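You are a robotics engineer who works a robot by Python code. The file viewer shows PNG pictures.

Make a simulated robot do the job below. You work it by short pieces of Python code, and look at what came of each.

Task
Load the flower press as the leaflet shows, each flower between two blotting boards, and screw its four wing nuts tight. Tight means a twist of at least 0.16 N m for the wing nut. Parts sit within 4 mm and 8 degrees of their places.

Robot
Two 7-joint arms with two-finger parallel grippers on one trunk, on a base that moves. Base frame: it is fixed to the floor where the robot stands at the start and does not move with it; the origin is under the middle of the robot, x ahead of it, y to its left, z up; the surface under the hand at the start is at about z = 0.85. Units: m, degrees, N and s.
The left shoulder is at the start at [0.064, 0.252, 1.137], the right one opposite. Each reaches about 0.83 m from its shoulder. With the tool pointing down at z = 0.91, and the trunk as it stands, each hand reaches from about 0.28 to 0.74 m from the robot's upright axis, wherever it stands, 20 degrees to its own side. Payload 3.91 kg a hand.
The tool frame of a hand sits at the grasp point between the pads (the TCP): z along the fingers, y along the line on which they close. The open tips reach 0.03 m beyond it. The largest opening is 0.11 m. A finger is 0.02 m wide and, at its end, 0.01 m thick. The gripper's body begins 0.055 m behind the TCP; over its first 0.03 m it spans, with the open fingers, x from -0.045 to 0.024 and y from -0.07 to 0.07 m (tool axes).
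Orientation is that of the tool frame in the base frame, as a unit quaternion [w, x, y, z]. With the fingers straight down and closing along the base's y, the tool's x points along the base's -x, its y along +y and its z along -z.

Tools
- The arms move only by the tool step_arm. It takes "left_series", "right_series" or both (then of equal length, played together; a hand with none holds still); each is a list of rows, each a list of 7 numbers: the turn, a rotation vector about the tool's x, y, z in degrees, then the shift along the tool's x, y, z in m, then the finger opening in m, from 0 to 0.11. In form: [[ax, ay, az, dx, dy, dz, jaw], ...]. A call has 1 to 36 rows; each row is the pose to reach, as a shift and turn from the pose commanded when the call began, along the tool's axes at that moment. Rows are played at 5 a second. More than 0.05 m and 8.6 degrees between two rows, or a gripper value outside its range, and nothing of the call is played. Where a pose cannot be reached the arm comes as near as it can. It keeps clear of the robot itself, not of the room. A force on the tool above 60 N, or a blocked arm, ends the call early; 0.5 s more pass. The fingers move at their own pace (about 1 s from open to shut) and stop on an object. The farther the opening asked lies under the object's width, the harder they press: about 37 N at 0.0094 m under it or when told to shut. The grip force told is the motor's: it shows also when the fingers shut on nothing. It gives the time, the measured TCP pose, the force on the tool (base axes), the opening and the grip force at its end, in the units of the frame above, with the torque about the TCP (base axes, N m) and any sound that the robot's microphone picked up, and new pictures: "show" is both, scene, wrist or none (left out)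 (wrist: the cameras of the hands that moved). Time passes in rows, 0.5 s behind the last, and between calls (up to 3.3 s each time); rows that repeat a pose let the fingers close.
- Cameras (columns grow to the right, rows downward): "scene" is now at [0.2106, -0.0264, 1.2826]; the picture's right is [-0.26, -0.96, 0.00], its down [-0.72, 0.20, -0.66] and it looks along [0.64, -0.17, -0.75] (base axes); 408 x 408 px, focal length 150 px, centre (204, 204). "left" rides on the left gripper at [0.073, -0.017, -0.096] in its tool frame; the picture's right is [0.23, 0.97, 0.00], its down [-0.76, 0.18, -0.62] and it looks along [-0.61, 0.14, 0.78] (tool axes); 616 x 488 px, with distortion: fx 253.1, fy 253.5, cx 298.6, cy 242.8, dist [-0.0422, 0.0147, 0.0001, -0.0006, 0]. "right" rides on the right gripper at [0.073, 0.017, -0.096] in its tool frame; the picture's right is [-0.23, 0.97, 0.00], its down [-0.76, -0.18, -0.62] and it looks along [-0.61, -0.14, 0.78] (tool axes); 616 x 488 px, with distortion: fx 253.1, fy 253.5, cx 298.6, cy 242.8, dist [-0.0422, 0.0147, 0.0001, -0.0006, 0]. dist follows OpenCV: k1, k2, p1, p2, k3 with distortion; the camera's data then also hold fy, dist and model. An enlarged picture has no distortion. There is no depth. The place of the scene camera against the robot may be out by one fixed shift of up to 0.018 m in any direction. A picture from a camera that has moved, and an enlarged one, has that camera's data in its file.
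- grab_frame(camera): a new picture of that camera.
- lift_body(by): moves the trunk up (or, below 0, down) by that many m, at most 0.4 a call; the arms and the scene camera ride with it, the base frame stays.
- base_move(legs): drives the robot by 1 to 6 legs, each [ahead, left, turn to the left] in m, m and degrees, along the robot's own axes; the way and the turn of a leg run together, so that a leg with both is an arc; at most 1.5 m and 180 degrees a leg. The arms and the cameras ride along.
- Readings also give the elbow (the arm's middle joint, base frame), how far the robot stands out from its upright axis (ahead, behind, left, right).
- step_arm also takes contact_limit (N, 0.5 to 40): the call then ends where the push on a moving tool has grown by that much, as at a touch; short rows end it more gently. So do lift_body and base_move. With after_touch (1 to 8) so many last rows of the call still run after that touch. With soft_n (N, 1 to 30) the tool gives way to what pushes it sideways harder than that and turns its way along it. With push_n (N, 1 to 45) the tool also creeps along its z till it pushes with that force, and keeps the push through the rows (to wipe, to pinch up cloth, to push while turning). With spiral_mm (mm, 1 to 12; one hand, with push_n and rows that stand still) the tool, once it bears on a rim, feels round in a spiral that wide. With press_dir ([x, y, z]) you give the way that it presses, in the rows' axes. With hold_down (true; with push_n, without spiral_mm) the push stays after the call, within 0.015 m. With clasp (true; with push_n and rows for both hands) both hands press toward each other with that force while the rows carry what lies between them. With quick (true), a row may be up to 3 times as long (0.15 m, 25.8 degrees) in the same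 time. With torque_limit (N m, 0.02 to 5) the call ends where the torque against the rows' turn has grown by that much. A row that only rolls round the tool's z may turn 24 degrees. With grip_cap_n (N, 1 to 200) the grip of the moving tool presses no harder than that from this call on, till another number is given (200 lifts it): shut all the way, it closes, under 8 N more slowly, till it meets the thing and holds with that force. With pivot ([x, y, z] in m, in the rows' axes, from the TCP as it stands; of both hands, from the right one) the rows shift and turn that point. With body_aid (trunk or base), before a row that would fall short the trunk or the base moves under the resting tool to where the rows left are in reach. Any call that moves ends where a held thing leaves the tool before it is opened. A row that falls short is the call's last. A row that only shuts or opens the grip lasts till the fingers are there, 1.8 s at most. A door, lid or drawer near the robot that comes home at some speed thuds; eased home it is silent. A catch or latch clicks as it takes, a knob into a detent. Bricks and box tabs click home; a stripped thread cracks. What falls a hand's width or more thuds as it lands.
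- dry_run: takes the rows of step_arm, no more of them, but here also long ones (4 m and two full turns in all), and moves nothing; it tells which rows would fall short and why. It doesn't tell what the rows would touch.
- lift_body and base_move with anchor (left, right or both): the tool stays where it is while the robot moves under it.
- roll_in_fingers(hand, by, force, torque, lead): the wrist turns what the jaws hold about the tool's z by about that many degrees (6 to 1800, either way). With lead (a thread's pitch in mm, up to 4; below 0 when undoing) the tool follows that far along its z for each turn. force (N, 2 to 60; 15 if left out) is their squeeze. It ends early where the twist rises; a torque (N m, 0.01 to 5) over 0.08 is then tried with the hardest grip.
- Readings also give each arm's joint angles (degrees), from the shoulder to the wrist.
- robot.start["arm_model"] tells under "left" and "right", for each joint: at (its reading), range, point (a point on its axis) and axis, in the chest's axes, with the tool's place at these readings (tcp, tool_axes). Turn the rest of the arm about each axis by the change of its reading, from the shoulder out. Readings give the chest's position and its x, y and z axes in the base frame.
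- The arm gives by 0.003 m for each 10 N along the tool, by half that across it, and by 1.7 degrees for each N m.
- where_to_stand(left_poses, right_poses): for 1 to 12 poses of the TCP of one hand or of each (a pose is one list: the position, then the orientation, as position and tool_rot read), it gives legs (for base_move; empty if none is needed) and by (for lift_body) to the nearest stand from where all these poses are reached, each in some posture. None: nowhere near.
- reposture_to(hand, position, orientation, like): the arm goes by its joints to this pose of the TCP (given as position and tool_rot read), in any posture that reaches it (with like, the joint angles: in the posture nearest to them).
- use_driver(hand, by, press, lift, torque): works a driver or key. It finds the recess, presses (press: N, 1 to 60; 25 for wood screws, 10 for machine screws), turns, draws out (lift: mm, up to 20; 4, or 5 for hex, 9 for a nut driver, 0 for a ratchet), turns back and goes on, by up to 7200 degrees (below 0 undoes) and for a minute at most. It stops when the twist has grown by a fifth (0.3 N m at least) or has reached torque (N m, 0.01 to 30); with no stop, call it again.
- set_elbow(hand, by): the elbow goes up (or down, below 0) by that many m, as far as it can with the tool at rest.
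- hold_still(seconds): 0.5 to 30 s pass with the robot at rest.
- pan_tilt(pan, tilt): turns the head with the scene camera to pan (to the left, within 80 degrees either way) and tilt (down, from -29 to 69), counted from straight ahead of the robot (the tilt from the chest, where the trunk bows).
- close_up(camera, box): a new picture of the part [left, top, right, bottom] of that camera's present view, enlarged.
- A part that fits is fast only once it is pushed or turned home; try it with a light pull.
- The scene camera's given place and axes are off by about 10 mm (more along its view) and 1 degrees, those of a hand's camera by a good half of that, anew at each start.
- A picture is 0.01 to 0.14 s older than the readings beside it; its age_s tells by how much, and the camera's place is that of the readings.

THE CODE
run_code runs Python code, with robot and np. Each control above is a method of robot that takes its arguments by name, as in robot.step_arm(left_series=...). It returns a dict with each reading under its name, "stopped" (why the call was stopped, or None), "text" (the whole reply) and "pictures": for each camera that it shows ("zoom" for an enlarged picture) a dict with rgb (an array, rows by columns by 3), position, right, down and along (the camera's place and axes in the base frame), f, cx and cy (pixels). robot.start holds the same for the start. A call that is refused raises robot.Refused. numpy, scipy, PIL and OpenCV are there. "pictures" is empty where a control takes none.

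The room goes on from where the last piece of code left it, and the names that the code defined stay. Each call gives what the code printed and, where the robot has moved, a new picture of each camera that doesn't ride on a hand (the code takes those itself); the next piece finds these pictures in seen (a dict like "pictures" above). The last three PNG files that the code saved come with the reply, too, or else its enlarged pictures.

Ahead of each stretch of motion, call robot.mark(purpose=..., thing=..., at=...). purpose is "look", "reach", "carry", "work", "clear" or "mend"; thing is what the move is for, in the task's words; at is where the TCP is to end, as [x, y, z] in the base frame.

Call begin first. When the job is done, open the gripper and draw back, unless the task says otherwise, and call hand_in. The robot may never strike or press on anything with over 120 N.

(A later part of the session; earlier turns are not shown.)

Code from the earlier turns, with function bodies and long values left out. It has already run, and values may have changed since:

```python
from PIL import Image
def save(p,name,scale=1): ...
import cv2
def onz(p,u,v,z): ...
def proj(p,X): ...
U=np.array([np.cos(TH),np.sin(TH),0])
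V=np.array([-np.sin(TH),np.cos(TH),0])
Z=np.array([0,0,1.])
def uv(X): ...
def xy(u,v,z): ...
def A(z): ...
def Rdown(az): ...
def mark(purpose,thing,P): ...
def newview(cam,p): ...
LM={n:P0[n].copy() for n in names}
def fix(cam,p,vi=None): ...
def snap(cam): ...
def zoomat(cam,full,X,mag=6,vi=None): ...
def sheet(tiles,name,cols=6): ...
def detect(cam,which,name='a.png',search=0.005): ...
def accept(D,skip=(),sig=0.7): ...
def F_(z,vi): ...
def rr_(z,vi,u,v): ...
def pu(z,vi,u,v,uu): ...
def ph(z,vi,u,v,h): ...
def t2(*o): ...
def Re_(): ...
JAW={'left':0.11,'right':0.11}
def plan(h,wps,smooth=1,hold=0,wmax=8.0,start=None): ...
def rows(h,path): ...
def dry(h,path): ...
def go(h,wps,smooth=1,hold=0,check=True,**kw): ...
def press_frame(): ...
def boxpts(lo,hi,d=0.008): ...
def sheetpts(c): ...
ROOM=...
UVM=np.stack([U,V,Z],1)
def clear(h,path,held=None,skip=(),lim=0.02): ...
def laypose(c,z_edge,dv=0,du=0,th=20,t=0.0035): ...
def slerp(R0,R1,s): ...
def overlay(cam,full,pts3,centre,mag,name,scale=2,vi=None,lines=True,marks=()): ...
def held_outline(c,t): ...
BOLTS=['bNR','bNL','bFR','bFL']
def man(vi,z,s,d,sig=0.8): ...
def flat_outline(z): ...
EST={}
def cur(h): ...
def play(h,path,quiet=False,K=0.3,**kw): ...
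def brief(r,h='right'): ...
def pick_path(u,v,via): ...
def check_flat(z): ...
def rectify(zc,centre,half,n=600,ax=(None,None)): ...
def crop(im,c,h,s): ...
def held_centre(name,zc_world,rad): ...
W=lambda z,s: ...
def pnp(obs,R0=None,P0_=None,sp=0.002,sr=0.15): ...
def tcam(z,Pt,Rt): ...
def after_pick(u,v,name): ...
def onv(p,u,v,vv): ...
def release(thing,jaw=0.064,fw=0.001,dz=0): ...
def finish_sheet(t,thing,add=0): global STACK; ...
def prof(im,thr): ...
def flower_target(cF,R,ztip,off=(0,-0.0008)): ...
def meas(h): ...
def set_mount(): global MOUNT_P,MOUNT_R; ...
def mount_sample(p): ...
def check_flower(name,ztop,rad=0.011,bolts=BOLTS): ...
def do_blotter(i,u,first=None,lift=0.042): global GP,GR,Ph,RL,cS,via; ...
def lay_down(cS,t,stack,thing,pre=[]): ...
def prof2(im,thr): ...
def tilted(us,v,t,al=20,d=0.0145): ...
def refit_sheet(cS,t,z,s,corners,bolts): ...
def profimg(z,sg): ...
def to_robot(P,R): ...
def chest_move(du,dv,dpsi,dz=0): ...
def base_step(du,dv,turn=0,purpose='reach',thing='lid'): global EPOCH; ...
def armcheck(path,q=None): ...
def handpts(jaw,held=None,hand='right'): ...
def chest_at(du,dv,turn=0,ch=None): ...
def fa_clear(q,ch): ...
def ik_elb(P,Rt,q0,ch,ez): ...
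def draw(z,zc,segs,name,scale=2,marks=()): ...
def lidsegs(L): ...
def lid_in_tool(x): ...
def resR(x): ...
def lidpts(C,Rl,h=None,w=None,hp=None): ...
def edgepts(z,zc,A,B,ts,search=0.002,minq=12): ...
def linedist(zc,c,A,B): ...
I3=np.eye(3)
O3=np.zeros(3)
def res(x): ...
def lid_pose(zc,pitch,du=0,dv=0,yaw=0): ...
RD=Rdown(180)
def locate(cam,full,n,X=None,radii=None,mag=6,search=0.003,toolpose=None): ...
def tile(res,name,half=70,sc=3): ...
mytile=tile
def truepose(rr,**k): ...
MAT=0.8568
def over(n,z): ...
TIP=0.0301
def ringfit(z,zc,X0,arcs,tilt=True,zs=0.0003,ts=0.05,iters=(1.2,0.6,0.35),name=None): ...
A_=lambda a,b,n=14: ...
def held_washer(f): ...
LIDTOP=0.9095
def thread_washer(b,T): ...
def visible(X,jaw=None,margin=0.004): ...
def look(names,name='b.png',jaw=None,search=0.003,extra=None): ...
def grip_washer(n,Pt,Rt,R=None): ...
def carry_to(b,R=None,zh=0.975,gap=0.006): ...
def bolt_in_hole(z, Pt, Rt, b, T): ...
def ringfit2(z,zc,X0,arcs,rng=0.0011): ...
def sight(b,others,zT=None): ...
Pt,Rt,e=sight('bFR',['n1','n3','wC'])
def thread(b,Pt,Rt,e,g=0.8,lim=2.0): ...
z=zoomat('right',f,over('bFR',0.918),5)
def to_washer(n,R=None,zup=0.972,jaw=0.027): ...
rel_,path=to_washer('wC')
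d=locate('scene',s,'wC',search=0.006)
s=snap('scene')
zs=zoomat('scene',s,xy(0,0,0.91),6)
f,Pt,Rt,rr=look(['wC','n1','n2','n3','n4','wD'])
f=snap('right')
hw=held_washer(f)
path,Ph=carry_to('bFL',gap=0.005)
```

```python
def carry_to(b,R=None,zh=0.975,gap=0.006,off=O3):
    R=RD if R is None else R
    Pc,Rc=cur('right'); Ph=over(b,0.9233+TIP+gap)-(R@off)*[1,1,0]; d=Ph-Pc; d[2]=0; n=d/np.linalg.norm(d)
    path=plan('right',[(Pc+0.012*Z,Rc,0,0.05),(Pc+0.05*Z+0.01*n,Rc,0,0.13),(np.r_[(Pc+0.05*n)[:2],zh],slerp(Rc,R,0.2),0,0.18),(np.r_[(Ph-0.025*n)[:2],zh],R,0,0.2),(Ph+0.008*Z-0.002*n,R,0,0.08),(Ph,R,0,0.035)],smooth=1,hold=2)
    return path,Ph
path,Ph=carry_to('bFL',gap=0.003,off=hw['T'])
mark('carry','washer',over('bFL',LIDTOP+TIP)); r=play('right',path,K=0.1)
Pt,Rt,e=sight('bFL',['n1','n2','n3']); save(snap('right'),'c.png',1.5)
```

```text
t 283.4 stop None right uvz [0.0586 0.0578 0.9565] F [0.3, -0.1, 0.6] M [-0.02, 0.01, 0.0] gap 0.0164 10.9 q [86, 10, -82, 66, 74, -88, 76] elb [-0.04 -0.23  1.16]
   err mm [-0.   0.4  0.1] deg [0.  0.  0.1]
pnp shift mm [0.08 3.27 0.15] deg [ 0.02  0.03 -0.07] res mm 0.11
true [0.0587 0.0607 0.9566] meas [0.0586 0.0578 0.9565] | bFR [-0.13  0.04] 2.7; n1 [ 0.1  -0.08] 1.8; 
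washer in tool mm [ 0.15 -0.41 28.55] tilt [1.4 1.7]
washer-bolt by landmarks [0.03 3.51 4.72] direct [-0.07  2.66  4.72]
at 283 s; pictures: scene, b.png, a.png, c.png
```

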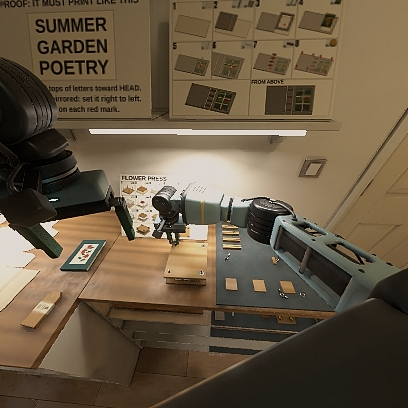

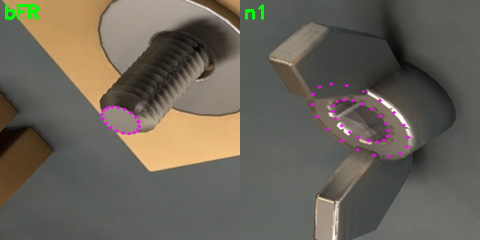

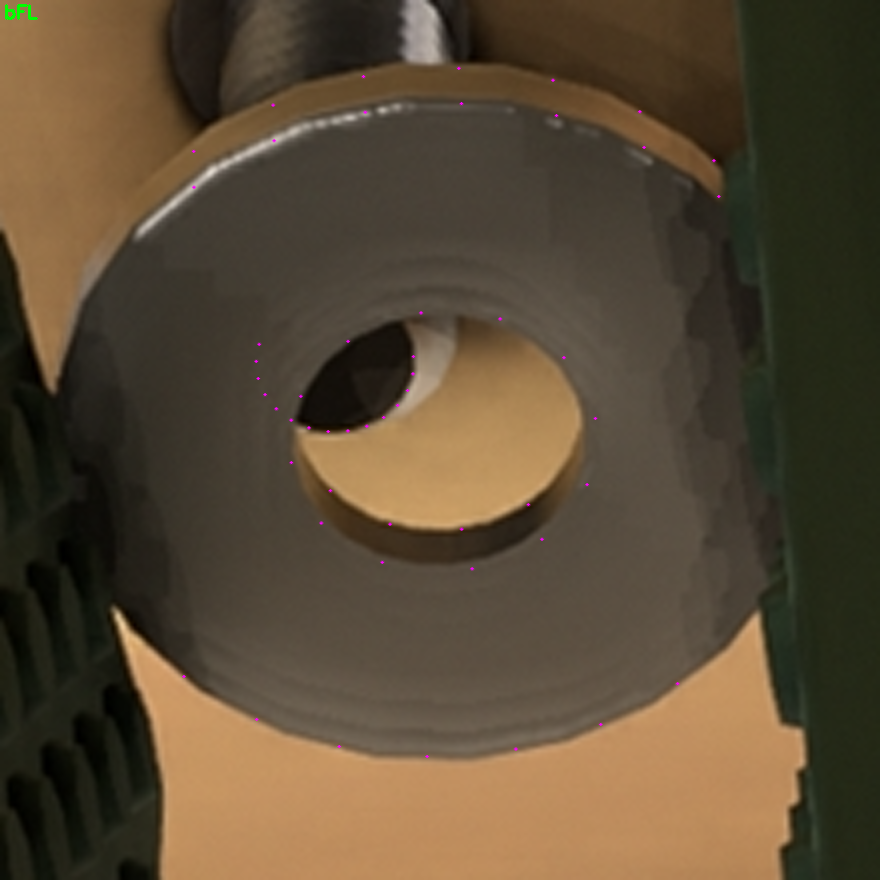

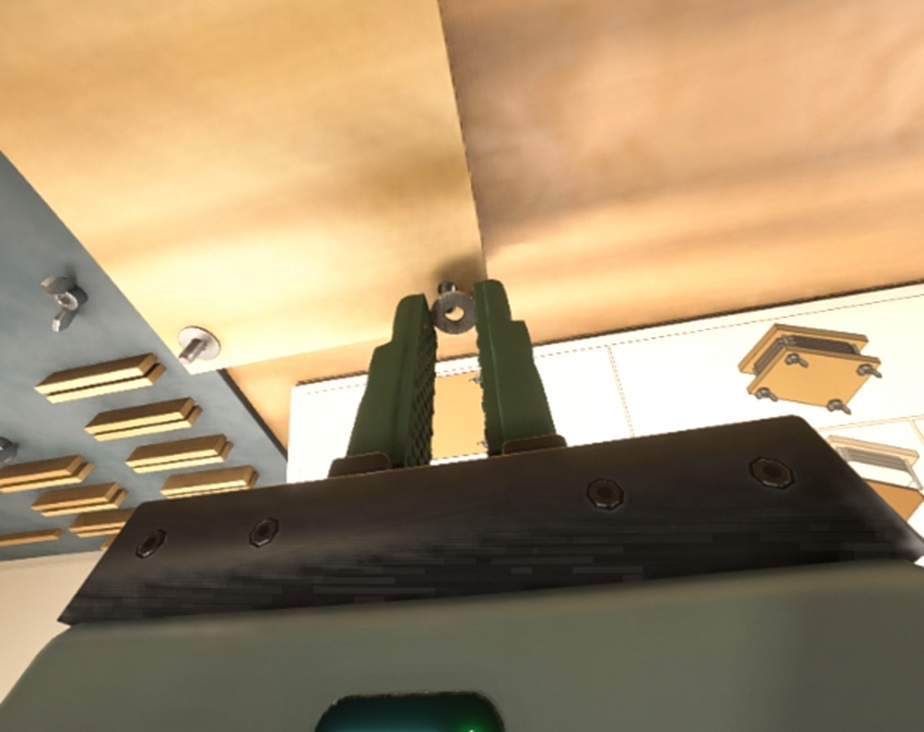

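```python
def sight(b,others):
    f,Pt,Rt,rr=look([k for k in BOLTS if k!=b]+others,jaw=0.017); hw=held_washer(f); z=hw['z']
    Xb,pts=bolt_in_hole(z,Pt,Rt,b,hw['T']); rr[b]=dict(z=z,c=proj(tcam(z,O3,I3),Xb)[0])
    Pt,Rt=truepose(rr); X=onz(tcam(z,Pt,Rt),*rr[b]['c'],LM[b][2]); e=Pt+Rt@hw['T']-X
    print('washer-bolt',np.round(e@UVM*1000,2),'true',np.round(uv(Pt),4))
    hw['pts']=np.vstack([hw['pts'],np.repeat(pts,2,0)]); mytile({b:hw},'a.png',110,4)
    return Pt,Rt,e
Pt,Rt,e=sight('bFL',['n1','n2','n3'])
EST['right']=(Pt,Rt); P1=np.r_[(Pt-e+0.0009*V)[:2],0.9233+TIP+0.001]; print('cmd',np.round((P1-Pt)@UVM*1000,2))
r=play('right',[(P1,Rt,0)]*3,K=0)
Pt,Rt,e=sight('bFL',['n1','n2','n3'])
```

```text
pnp shift mm [0.08 3.27 0.15] deg [ 0.02  0.03 -0.07] res mm 0.11
true [0.0587 0.0607 0.9566] meas [0.0586 0.0578 0.9565] | bFR [-0.13  0.04] 2.7; n1 [ 0.1  -0.08] 1.8; 
washer in tool mm [ 0.16 -0.41 28.55] tilt [1.4 1.7]
pnp shift mm [ 0.51  2.37 -0.69] deg [-0.    0.07 -0.1 ] res mm 0.18
washer-bolt [0.41 2.54 3.88] true [0.0591 0.0598 0.9557]
cmd [-0.41 -1.64 -1.32]
t 284.1 stop None right uvz [0.0573 0.056  0.9539] F [-0.3, 0.7, -0.4] M [0.0, 0.0, 0.02] gap 0.0164 10.2 q [86, 10, -82, 66, 74, -88, 76] elb [-0.04 -0.23  1.16]
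   err mm [-1.4 -2.1 -0.5] deg [ 0.01 -0.18  0.18]
pnp shift mm [-0.65  0.7   0.2 ] deg [ 0.03  0.02 -0.06] res mm 0.08
true [0.0581 0.0589 0.9546] meas [0.0573 0.056  0.9539] | bFR [-0.09  0.05] 3.0; n1 [ 0.08 -0.08] 1.9; 
washer in tool mm [ 0.16 -0.47 28.53] tilt [1.2 1.4]
pnp shift mm [-0.59  0.23 -0.38] deg [-0.01  0.04 -0.03] res mm 0.22
washer-bolt [-0.69  1.09  2.2 ] true [0.0581 0.0584 0.954 ]
at 284 s; pictures: scene, b.png, a.png
```

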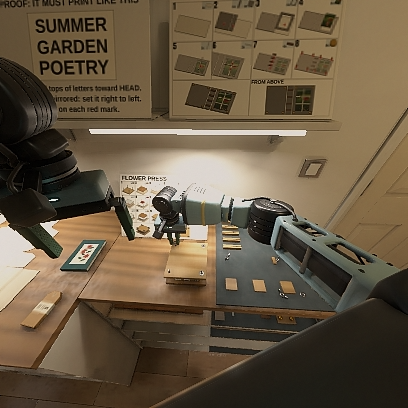

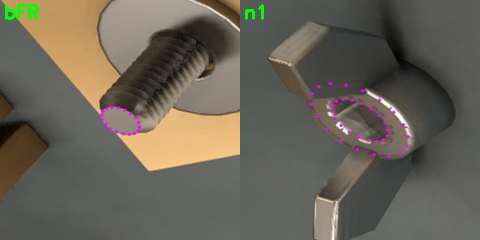

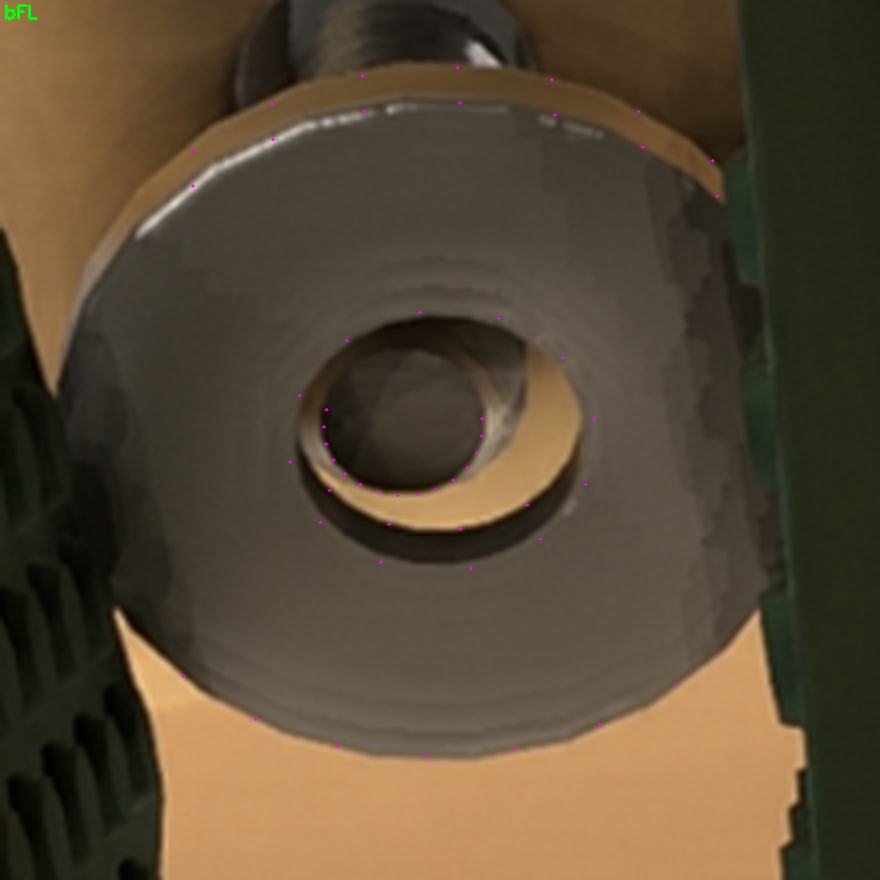

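```python
r=thread('bFL',Pt,Rt,e,g=0.9)
f=snap('right'); z=zoomat('right',f,over('bFL',0.918),5); save(z,'a.png',2)
```

```text
t 285.8 stop None right uvz [0.0582 0.0563 0.9408] F [-0.7, -0.2, 0.5] M [-0.02, 0.0, 0.05] gap 0.0164 11.0 q [85, 10, -83, 65, 73, -87, 76] elb [-0.04 -0.24  1.15]
   err mm [-0.5 -1.1  0.2] deg [ 0.01 -0.11  0.21]
at 286 s; pictures: scene, a.png
```

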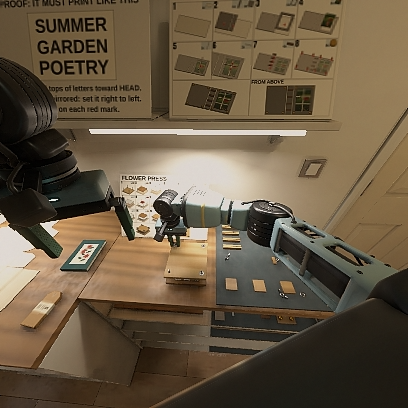

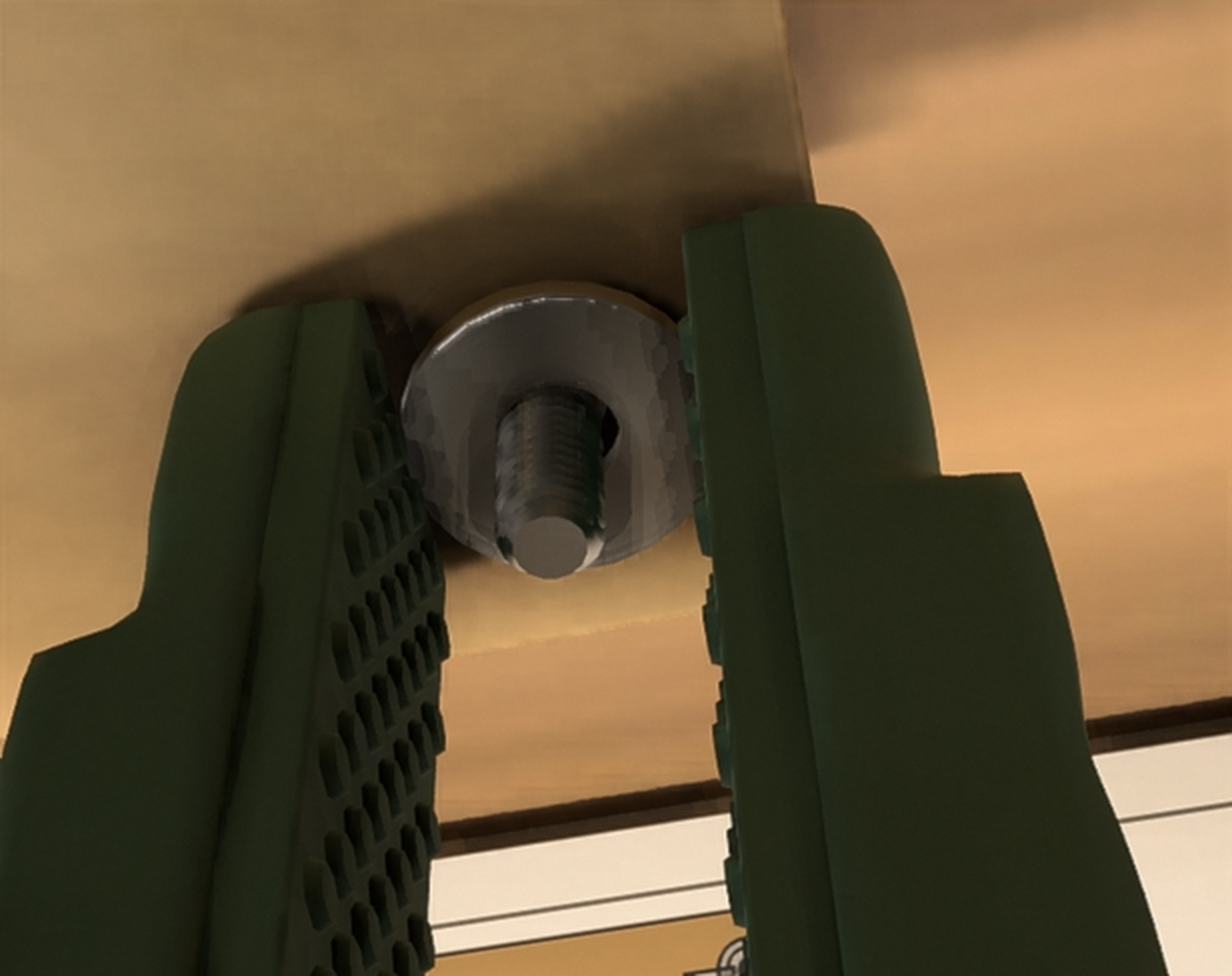

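```python
s=snap('scene'); z=zoomat('scene',s,xy(-0.08,-0.38,0.86),6); zc=fix('scene',z)
blk=[xy(-0.088,-0.39,0.864),xy(-0.048,-0.39,0.864),xy(-0.048,-0.35,0.864),xy(-0.088,-0.35,0.864)]
draw(z,zc,[(blk[i],blk[(i+1)%4]) for i in range(4)],'a.png',marks=[LM['wD'],LM['n4']])
ROOM['blockQ']=([-0.088,-0.39,0.85],[-0.048,-0.35,0.8645])
for az in (180,210,225):
    rel_,path=to_washer('wD',Rdown(az),jaw=0.026); clear('right',path[1:],skip=('bFL',)); armcheck(path); print(dry('right',rel_+path))
```

```text
clearance mm: {'fing-blockQ': (4.4, 18), 'fing-mat': (5.9, 18), 'fing-plid': (8.3, 0), 'fing-table': (11.9, 18), 'fing-stack': (19.3, 0)} rows 20
forearm clearance (0.076, 'leaf3', 0, 0.25) end q [ 66.  96. -92. 131.  66. -61.  62.] err 0.0 elbow [-0.2343 -0.6383  1.2441]
every row is in reach
clearance mm: {'fing-blockQ': (4.2, 18), 'fing-mat': (5.9, 18), 'fing-plid': (8.3, 0), 'fing-table': (11.9, 18), 'fing-stack': (19.3, 0)} rows 20
forearm clearance (0.076, 'leaf3', 0, 0.25) end q [ 68.  96. -94. 131.  66. -61.  32.] err 0.0 elbow [-0.2349 -0.6385  1.2432]
every row is in reach
clearance mm: {'fing-mat': (5.9, 18), 'fing-plid': (8.3, 0), 'fing-blockQ': (9.8, 18), 'fing-table': (11.9, 18), 'fing-stack': (19.3, 0)} rows 20
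forearm clearance (0.076, 'leaf3', 0, 0.25) end q [ 69.  96. -95. 131.  66. -61.  17.] err 0.0 elbow [-0.2351 -0.6386  1.2428]
every row is in reach
at 286 s; pictures: scene, a.png
```

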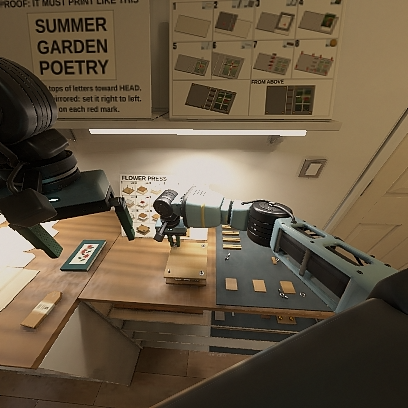

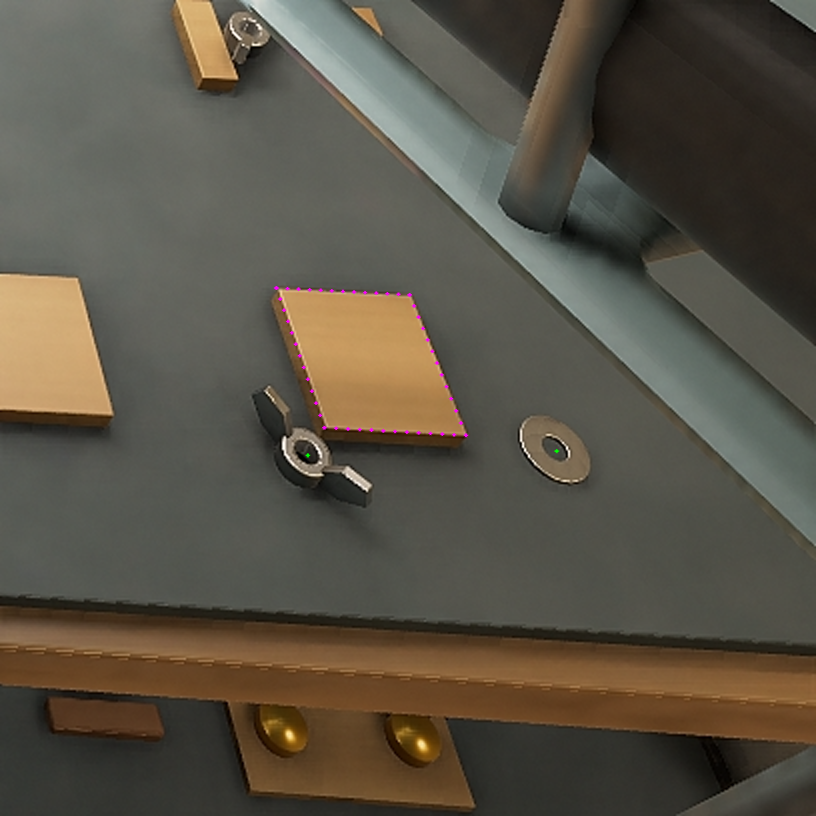

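```python
R225=Rdown(225); rel_,path=to_washer('wD',R225,jaw=0.027)
mark('clear','washer',cur('right')[0]+0.018*Z); r=play('right',rel_,K=0)
mark('reach','washer',over('wD',MAT+TIP)); r=play('right',path,K=0.1)
s=snap('scene'); zs=zoomat('scene',s,xy(0,0,0.91),6); save(zs,'a.png',2)
f,Pt,Rt,rr=look(['wD','n1','n2','n3','n4']); save(f,'c.png',1.5)
```

```text
t 286.4 stop None right uvz [0.0582 0.0563 0.9408] F [-0.2, 0.1, -0.4] M [0.03, 0.02, 0.02] gap 0.0272 0.0 q [85, 10, -83, 65, 73, -87, 76] elb [-0.04 -0.24  1.15]
   err mm [-0.5 -1.1  0.2] deg [ 0.01 -0.11  0.21]
t 290.7 stop None right uvz [-0.088  -0.4174  0.8948] F [0.7, 0.4, -0.5] M [0.0, -0.03, 0.02] gap 0.0272 0.1 q [66, 96, -92, 131, 66, -60, 17] elb [-0.24 -0.64  1.24]
   err mm [0.6 0.  1.9] deg [ 0.21 -0.4  -0.04]
pnp shift mm [ 0.19 -1.9   1.01] deg [-0.01 -0.    0.03] res mm 0.09
true [-0.0883 -0.4193  0.8941] meas [-0.088  -0.4174  0.8948] | wD [-0.08  0.05] 6.0; n4 [ 0.07 -0.02] 2.5;
at 291 s; pictures: scene, a.png, b.png, c.png
```

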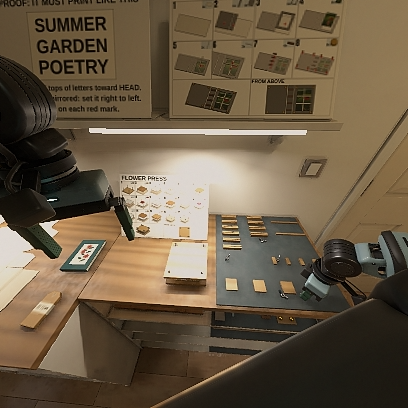

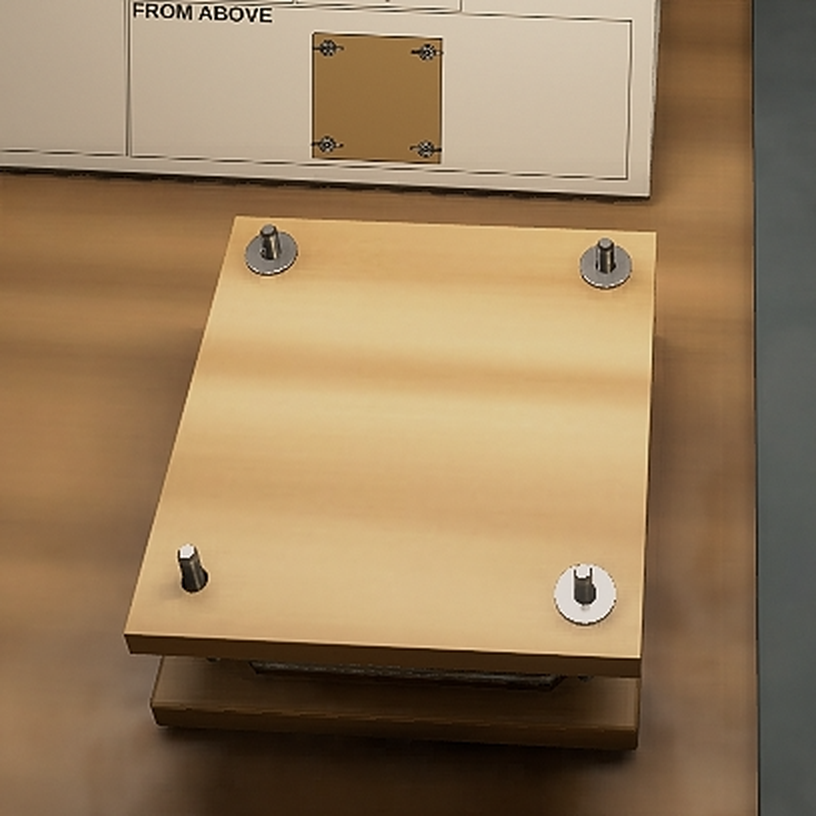

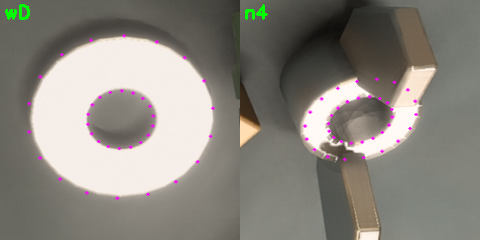

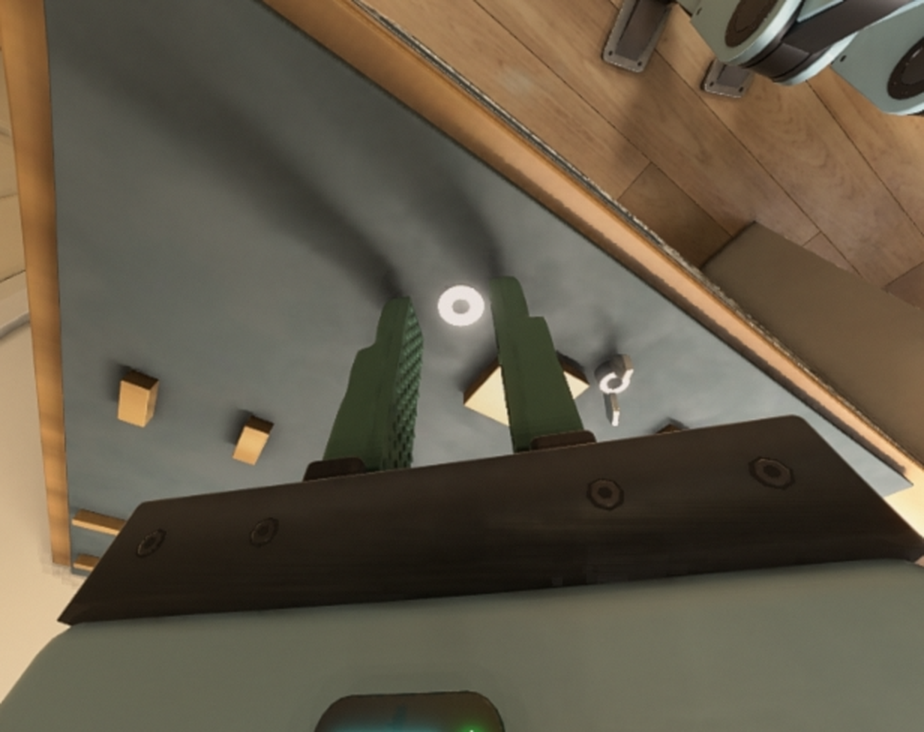

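```python
r=grip_washer('wD',Pt,Rt,R225)
f=snap('right'); hw=held_washer(f); mytile({'held':hw},'b.png',150,2)
path,Ph=carry_to('bNL',R225,gap=0.003,off=hw['T']+R225.T@(0.0015*V)); clear('right',path[1:],lim=0.08); armcheck(path); print(dry('right',path))
```

```text
t 291.8 stop None right uvz [-0.0889 -0.4179  0.8879] F [0.0, -1.5, 5.7] M [0.02, 0.1, -0.01] gap 0.0243 0.1 q [66, 95, -92, 130, 66, -60, 18] elb [-0.23 -0.64  1.24]
   err mm [-0.3 -0.5  1.8] deg [ 0.06 -0.36 -0.15]
F 5.88
t 293.2 stop None right uvz [-0.0884 -0.4176  0.8879] F [-0.7, 0.5, 3.0] M [-0.04, 0.02, 0.0] gap 0.0162 10.7 q [66, 95, -92, 130, 66, -60, 17] elb [-0.23 -0.64  1.24]
   err mm [ 0.1 -0.2  0.8] deg [0.   0.   0.18]
washer in tool mm [-0.63 -0.52 29.  ] tilt [-1.   1.4]
clearance mm: {'fing-bNL': (2.4, 17), 'fing-mat': (6.6, 0), 'fing-blockQ': (11.7, 0), 'fing-table': (12.6, 0), 'fing-plid': (17.4, 17), 'fing-bNR': (21.0, 11), 'fing-stack': (28.4, 17), 'wrist-otherhand': (33.4, 14), 'fing-n4': (40.6, 1), 'fing-base': (62.9, 17), 'body-n4': (73.6, 0), 'fing-blockP': (80.0, 5), 'fing-blockD': (80.0, 8)} rows 20
forearm clearance (0.155, 'bNR', 20, 0.5) end q [ 83.  13. -84.  92.  72. -92.  53.] err 0.0 elbow [-0.042  -0.2552  1.1438]
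every row is in reach
at 293 s; pictures: scene, b.png
```

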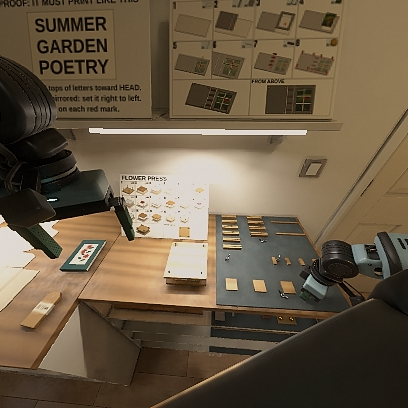

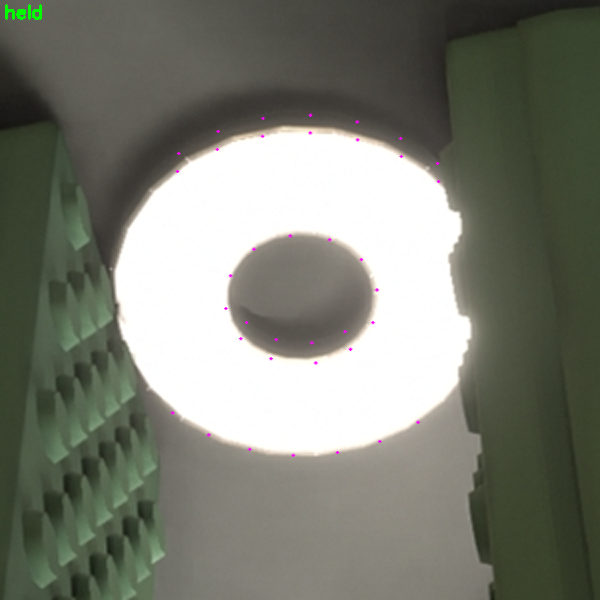

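```python
path,Ph=carry_to('bNL',R225,gap=0.0035,off=hw['T']+R225.T@(0.0015*V))
mark('carry','washer',over('bNL',LIDTOP+TIP)); r=play('right',path,K=0.1)
Pt,Rt,e=sight('bNL',['n1','n2','n3']); save(snap('right'),'c.png',1.5)
```

```text
t 297.5 stop None right uvz [-0.0606  0.0546  0.957 ] F [-0.6, -0.3, 0.7] M [0.02, 0.0, 0.01] gap 0.0161 10.9 q [85, 13, -86, 92, 74, -90, 54] elb [-0.04 -0.25  1.15]
   err mm [-1.3 -0.3  0.1] deg [0.   0.   0.18]
pnp shift mm [-1.89  1.26 -0.14] deg [0.   0.07 0.17] res mm 0.17
true [-0.0612  0.0561  0.9568] meas [-0.0606  0.0546  0.957 ] | bNR [-0.02  0.11] 5.4; bFR [ 0.03 -0.14] 2.1; 
washer in tool mm [-0.19 -0.48 28.56] tilt [-0.7  2.6]
pnp shift mm [-2.08  1.28 -0.17] deg [-0.02  0.05  0.21] res mm 0.13
washer-bolt [-2.67 -0.54  4.88] true [-0.0614  0.0561  0.9567]
at 298 s; pictures: scene, b.png, a.png, c.png
```

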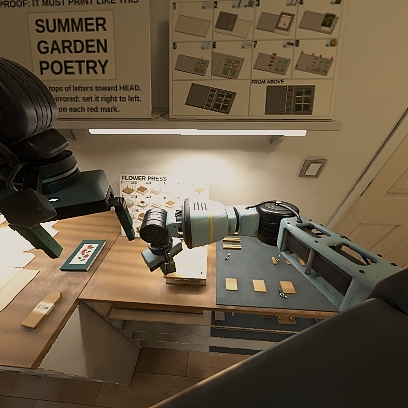

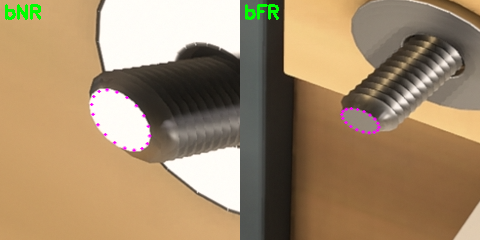

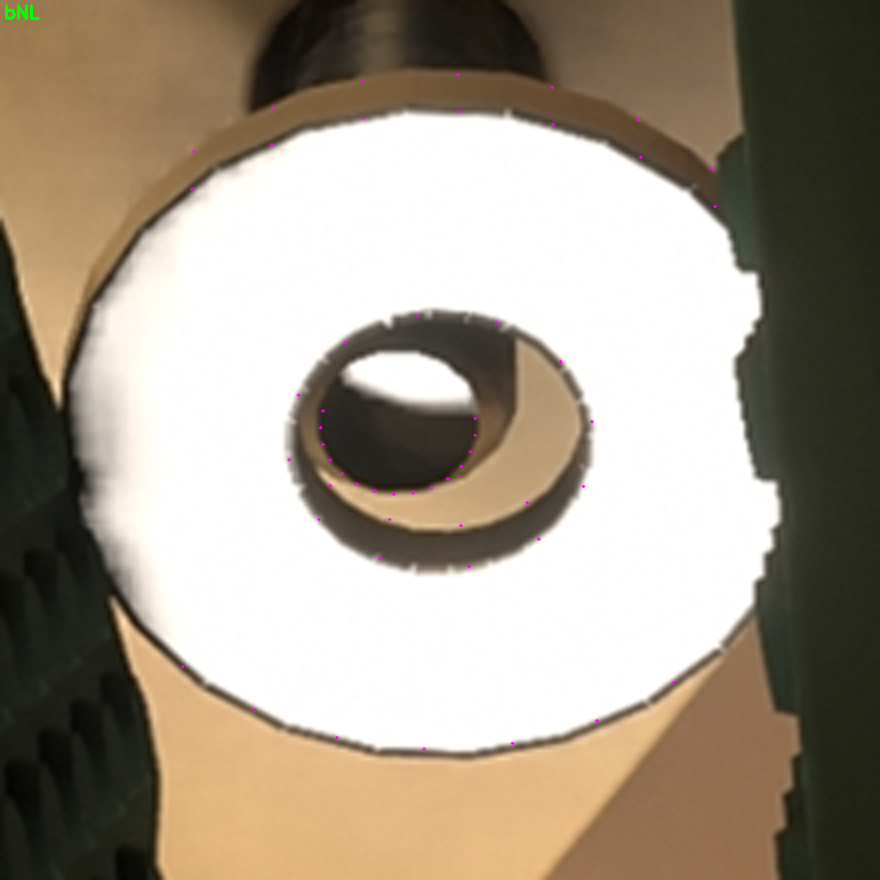

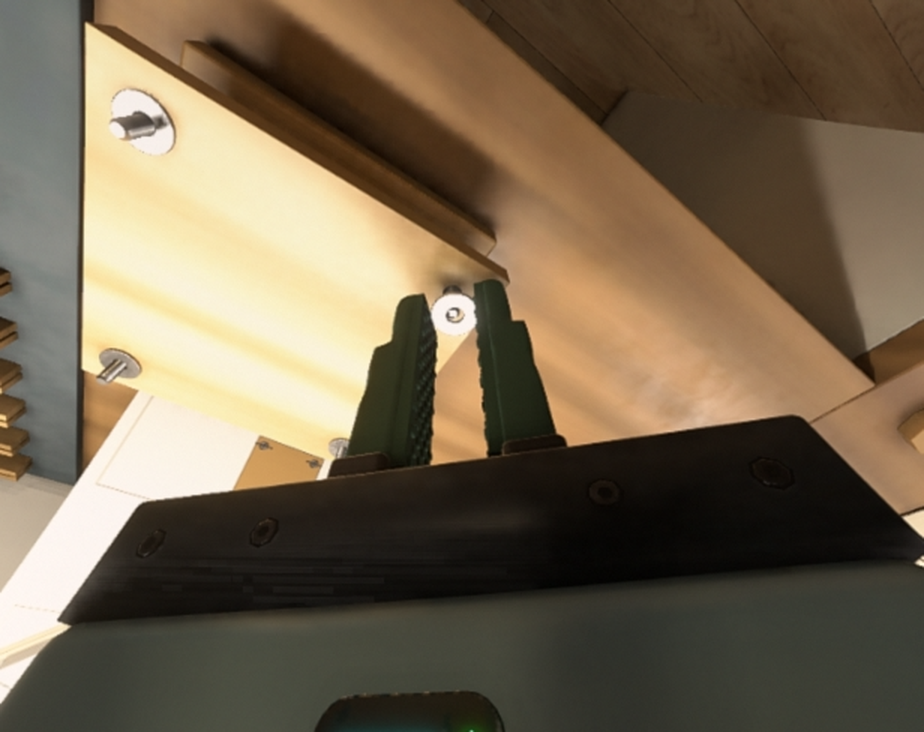

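```python
EST['right']=(Pt,Rt); P1=np.r_[(Pt-e)[:2],0.9233+TIP+0.001]; print('cmd',np.round((P1-Pt)@UVM*1000,2))
r=play('right',[(P1,Rt,0)]*3,K=0)
Pt,Rt,e=sight('bNL',['n1','n2','n3'])
```

```text
cmd [ 2.67  0.54 -2.34]
t 298.2 stop None right uvz [-0.0582  0.0551  0.954 ] F [0.7, 0.5, -0.8] M [-0.01, -0.03, 0.03] gap 0.0161 11.1 q [85, 13, -86, 91, 74, -90, 53] elb [-0.04 -0.25  1.16]
   err mm [ 0.5 -1.6 -0.4] deg [ 0.02 -0.05 -0.05]
pnp shift mm [ 0.33 -0.46  0.09] deg [-0.    0.03  0.06] res mm 0.07
true [-0.0584  0.0562  0.9545] meas [-0.0582  0.0551  0.954 ] | bNR [-0.04  0.06] 7.2; bFR [ 0.04 -0.05] 3.7; 
washer in tool mm [-0.22 -0.49 28.56] tilt [-0.9  2.7]
pnp shift mm [ 0.23 -0.39  0.16] deg [-0.01  0.04  0.06] res mm 0.09
washer-bolt [ 0.29 -0.37  2.7 ] true [-0.0585  0.0563  0.9546]
at 298 s; pictures: scene, b.png, a.png
```

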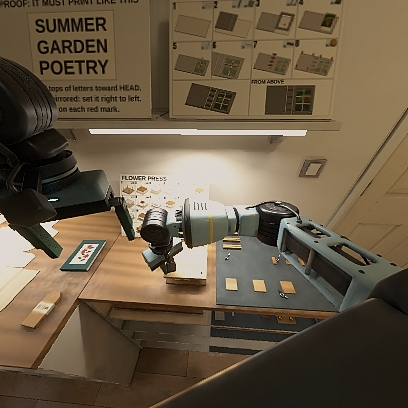

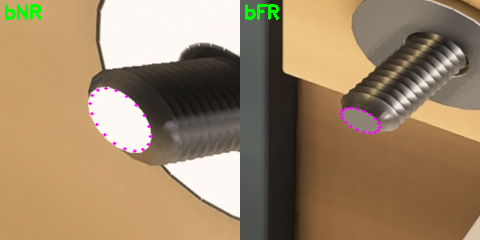

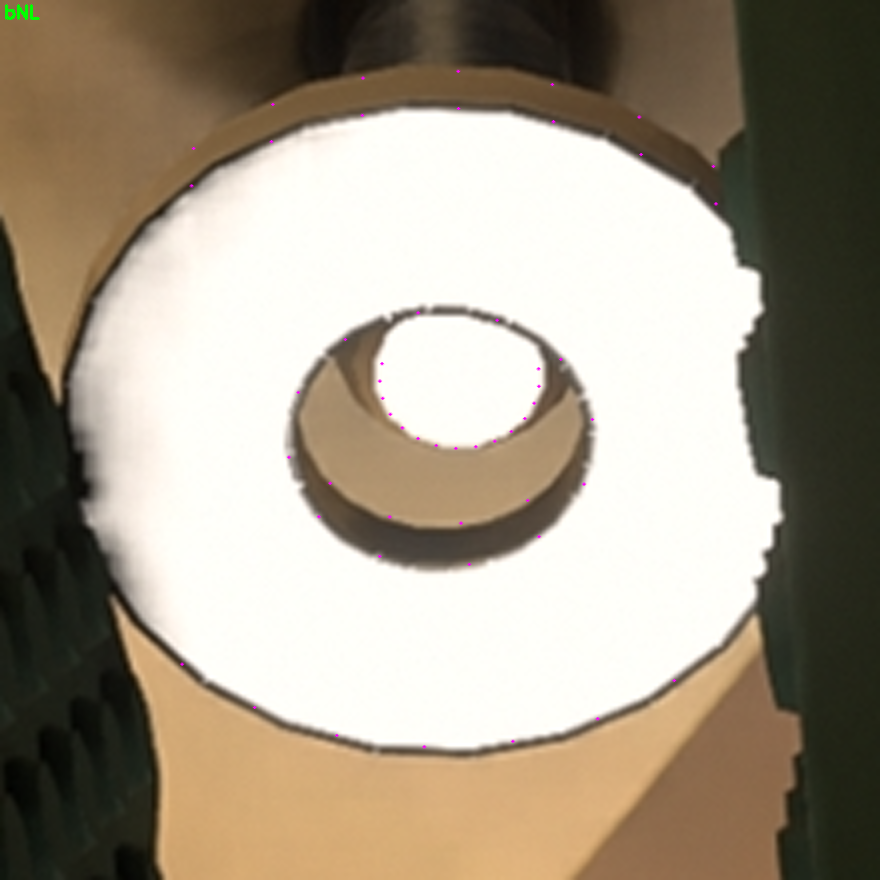

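```python
r=thread('bNL',Pt,Rt,e,g=0.9)
f=snap('right'); z=zoomat('right',f,over('bNL',0.918),5); save(z,'a.png',2)
```

```text
t 299.6 stop stopped in row 4 (right hand): the force on the tool changed by as much as was asked; the commanded pose now lies on the row's line, as far along as the tool got right uvz [-0.0583  0.0561  0.9516] F [-1.2, -0.2, 0.5] M [0.0, -0.03, -0.01] gap 0.0161 10.7 q [84, 13, -86, 91, 74, -90, 53] elb [-0.04 -0.25  1.15]
    ["stopped in row 4 (right hand): the force on the tool changed by as much as was asked; the commanded pose now lies on the row's line, as far along as the tool got"]
   err mm [ 0.5 -0.5 11. ] deg [ 0.03 -0.08 -0.11]
at 300 s; pictures: scene, a.png
```

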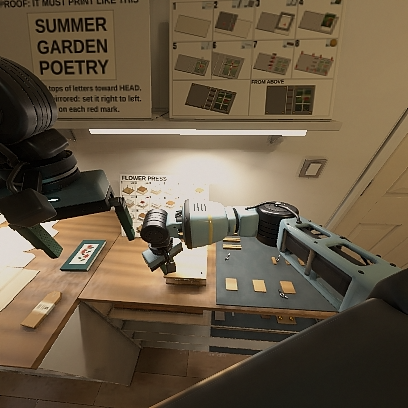

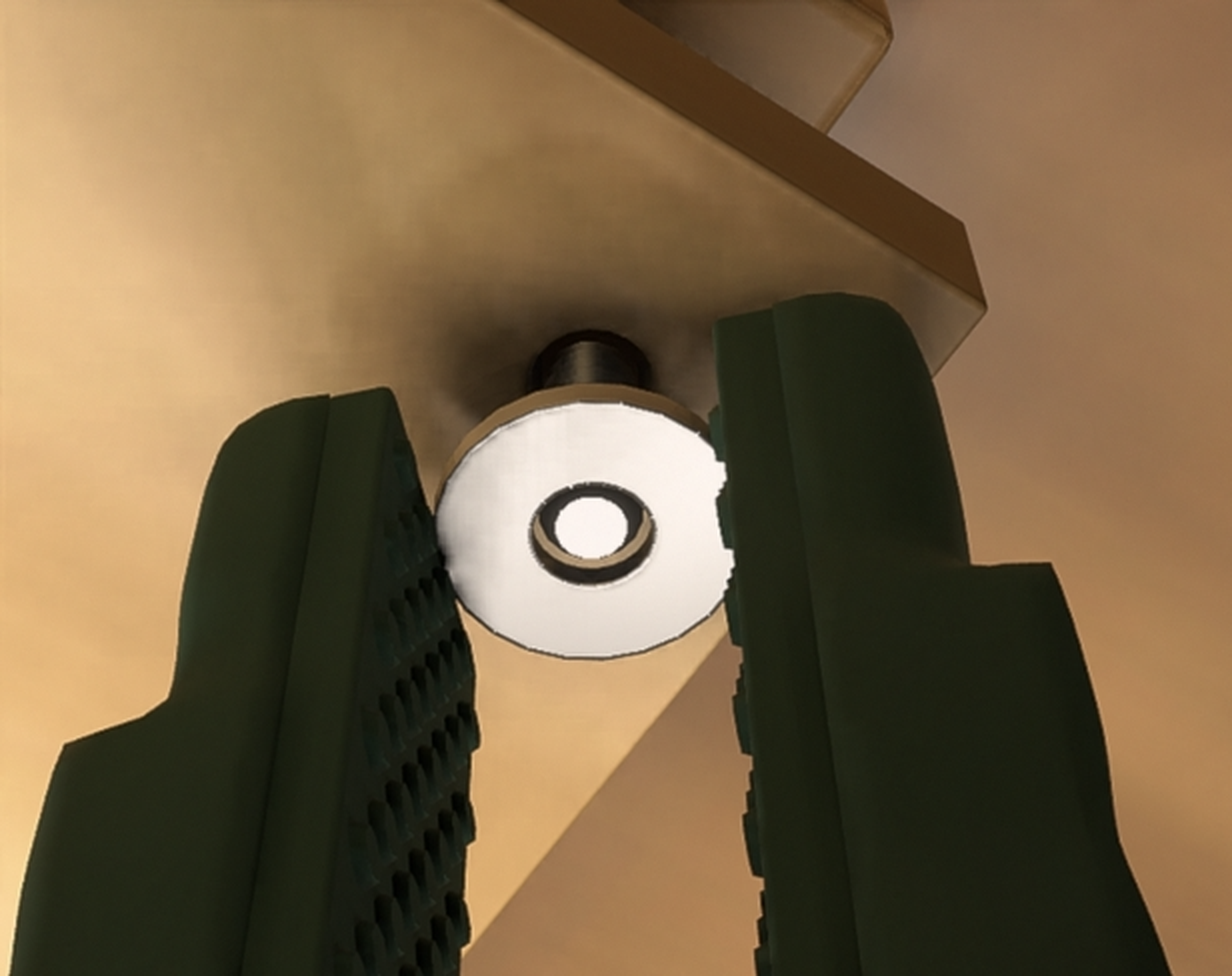

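```python
Pt,Rt,e=sight('bNL',['n1','n2','n3'])
```

```text
pnp shift mm [-0.13  0.64 -0.05] deg [0.   0.05 0.1 ] res mm 0.1
true [-0.0584  0.0567  0.9516] meas [-0.0583  0.0561  0.9516] | bNR [-0.04  0.08] 5.8; bFR [ 0.03 -0.09] 3.2; 
washer in tool mm [-0.29 -0.52 28.58] tilt [-0.7  6.1]
pnp shift mm [-0.25  0.77  0.12] deg [-0.    0.06  0.09] res mm 0.12
washer-bolt [ 0.36  0.3  -0.17] true [-0.0586  0.0569  0.9517]
at 300 s; pictures: b.png, a.png
```

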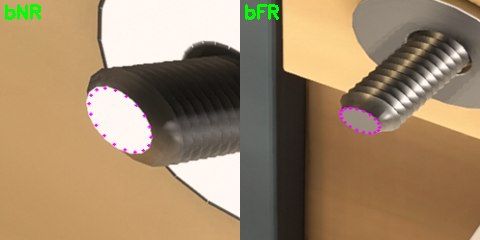

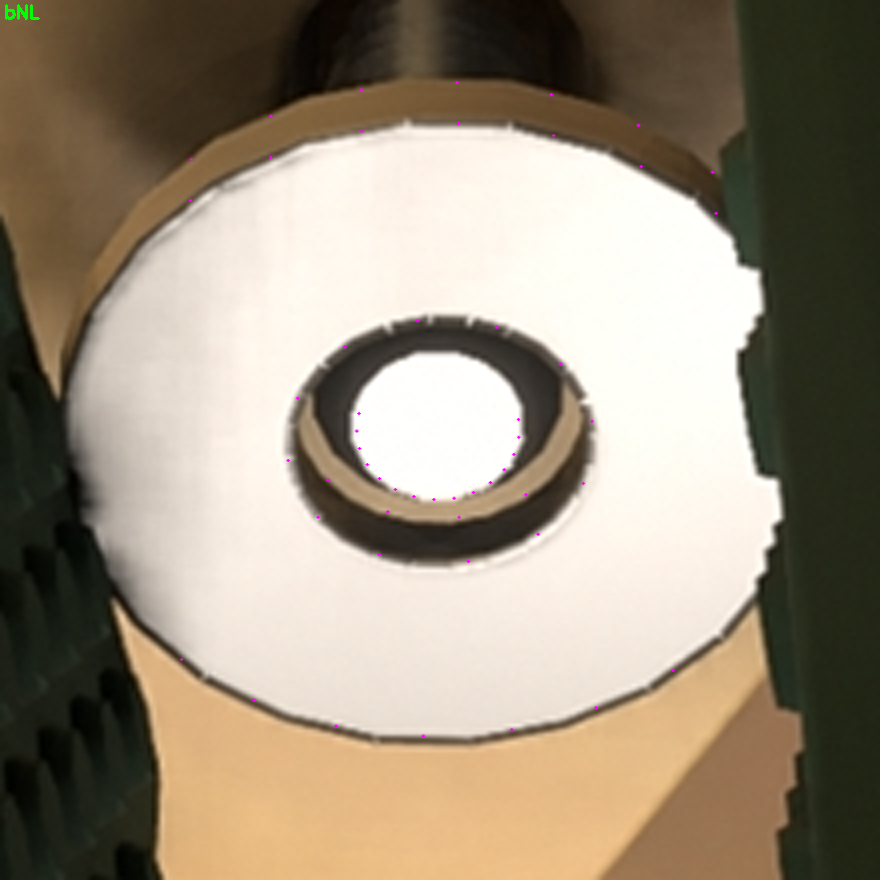

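```python
r=thread('bNL',Pt,Rt,e,g=1.2,lim=3)
f=snap('right'); z=zoomat('right',f,over('bNL',0.918),5); save(z,'a.png',2)
```

```text
t 301.0 stop None right uvz [-0.0577  0.0558  0.9397] F [0.0, -0.6, 0.0] M [0.02, 0.02, -0.01] gap 0.0161 10.5 q [83, 13, -87, 90, 73, -89, 53] elb [-0.04 -0.25  1.14]
   err mm [ 1.2 -0.7 -0.9] deg [ 0.   -0.06 -0.09]
at 301 s; pictures: scene, a.png
```

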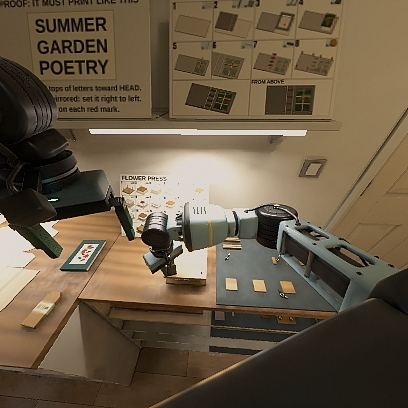

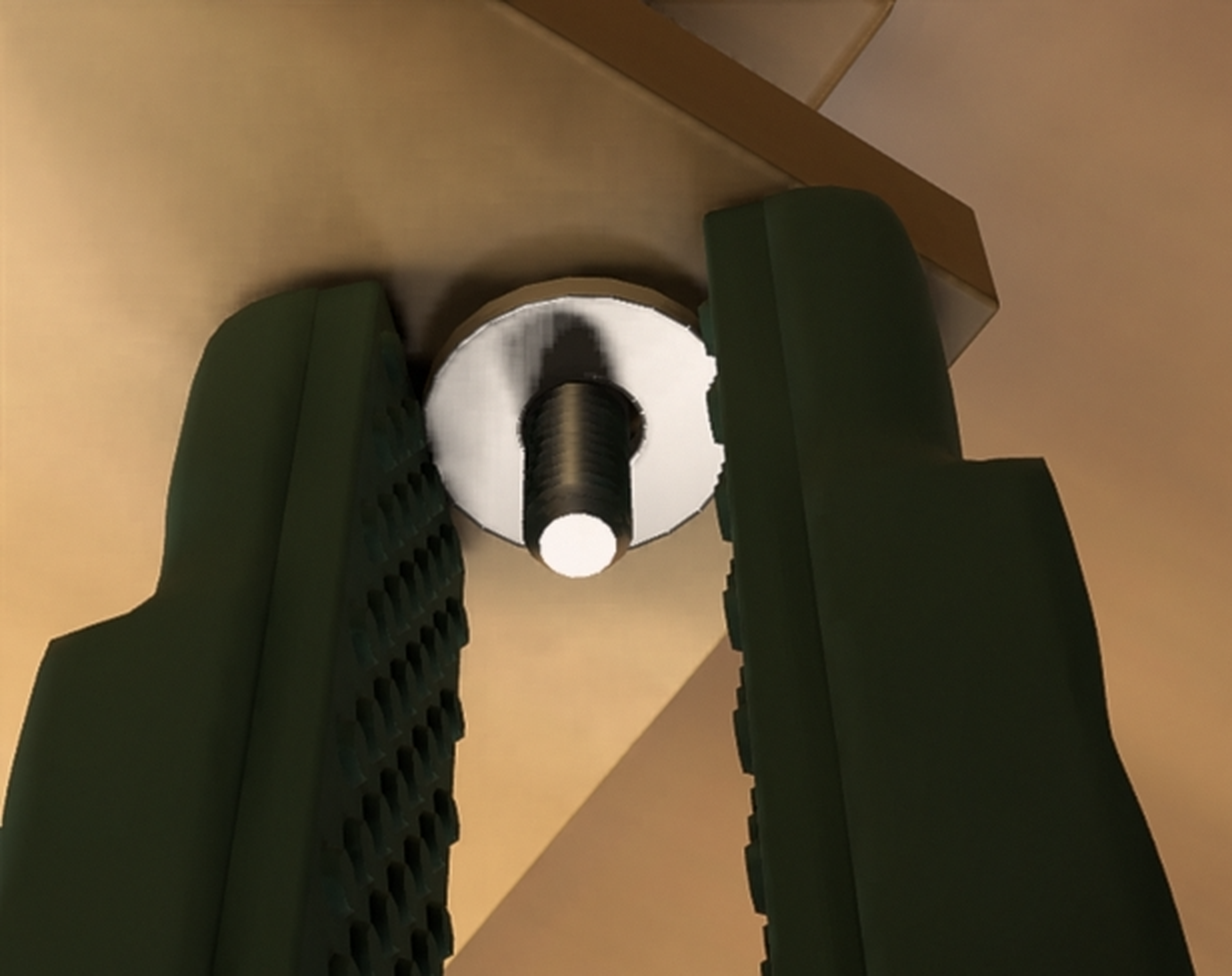

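```python
s=snap('scene'); ims=[]
def rect(z,zc,C,half,zz,ppm=10):
    g=np.arange(-half,half,1e-3/ppm); uu,vv=np.meshgrid(-g,-g,indexing='ij')
    X=np.r_[C[:2],zz]+uu[...,None]*U+vv[...,None]*V; p=proj(zc,X.reshape(-1,3)).reshape(len(g),len(g),2).astype(np.float32)
    return cv2.remap(np.asarray(z['rgb']).astype(np.uint8),p[...,0],p[...,1],cv2.INTER_CUBIC)
for n in ('n1','n2','n3','n4'):
    z=zoomat('scene',s,LM[n],6); im=rect(z,fix('scene',z),LM[n],0.025,0.8735); cv2.circle(im,(250,250),3,(0,255,0),-1); cv2.circle(im,(250,250),170,(0,255,0),1); ims.append(im)
Image.fromarray(np.vstack([np.hstack(ims[:2]),np.hstack(ims[2:])])).save('a.png')
```

```text
at 301 s; pictures: a.png
```

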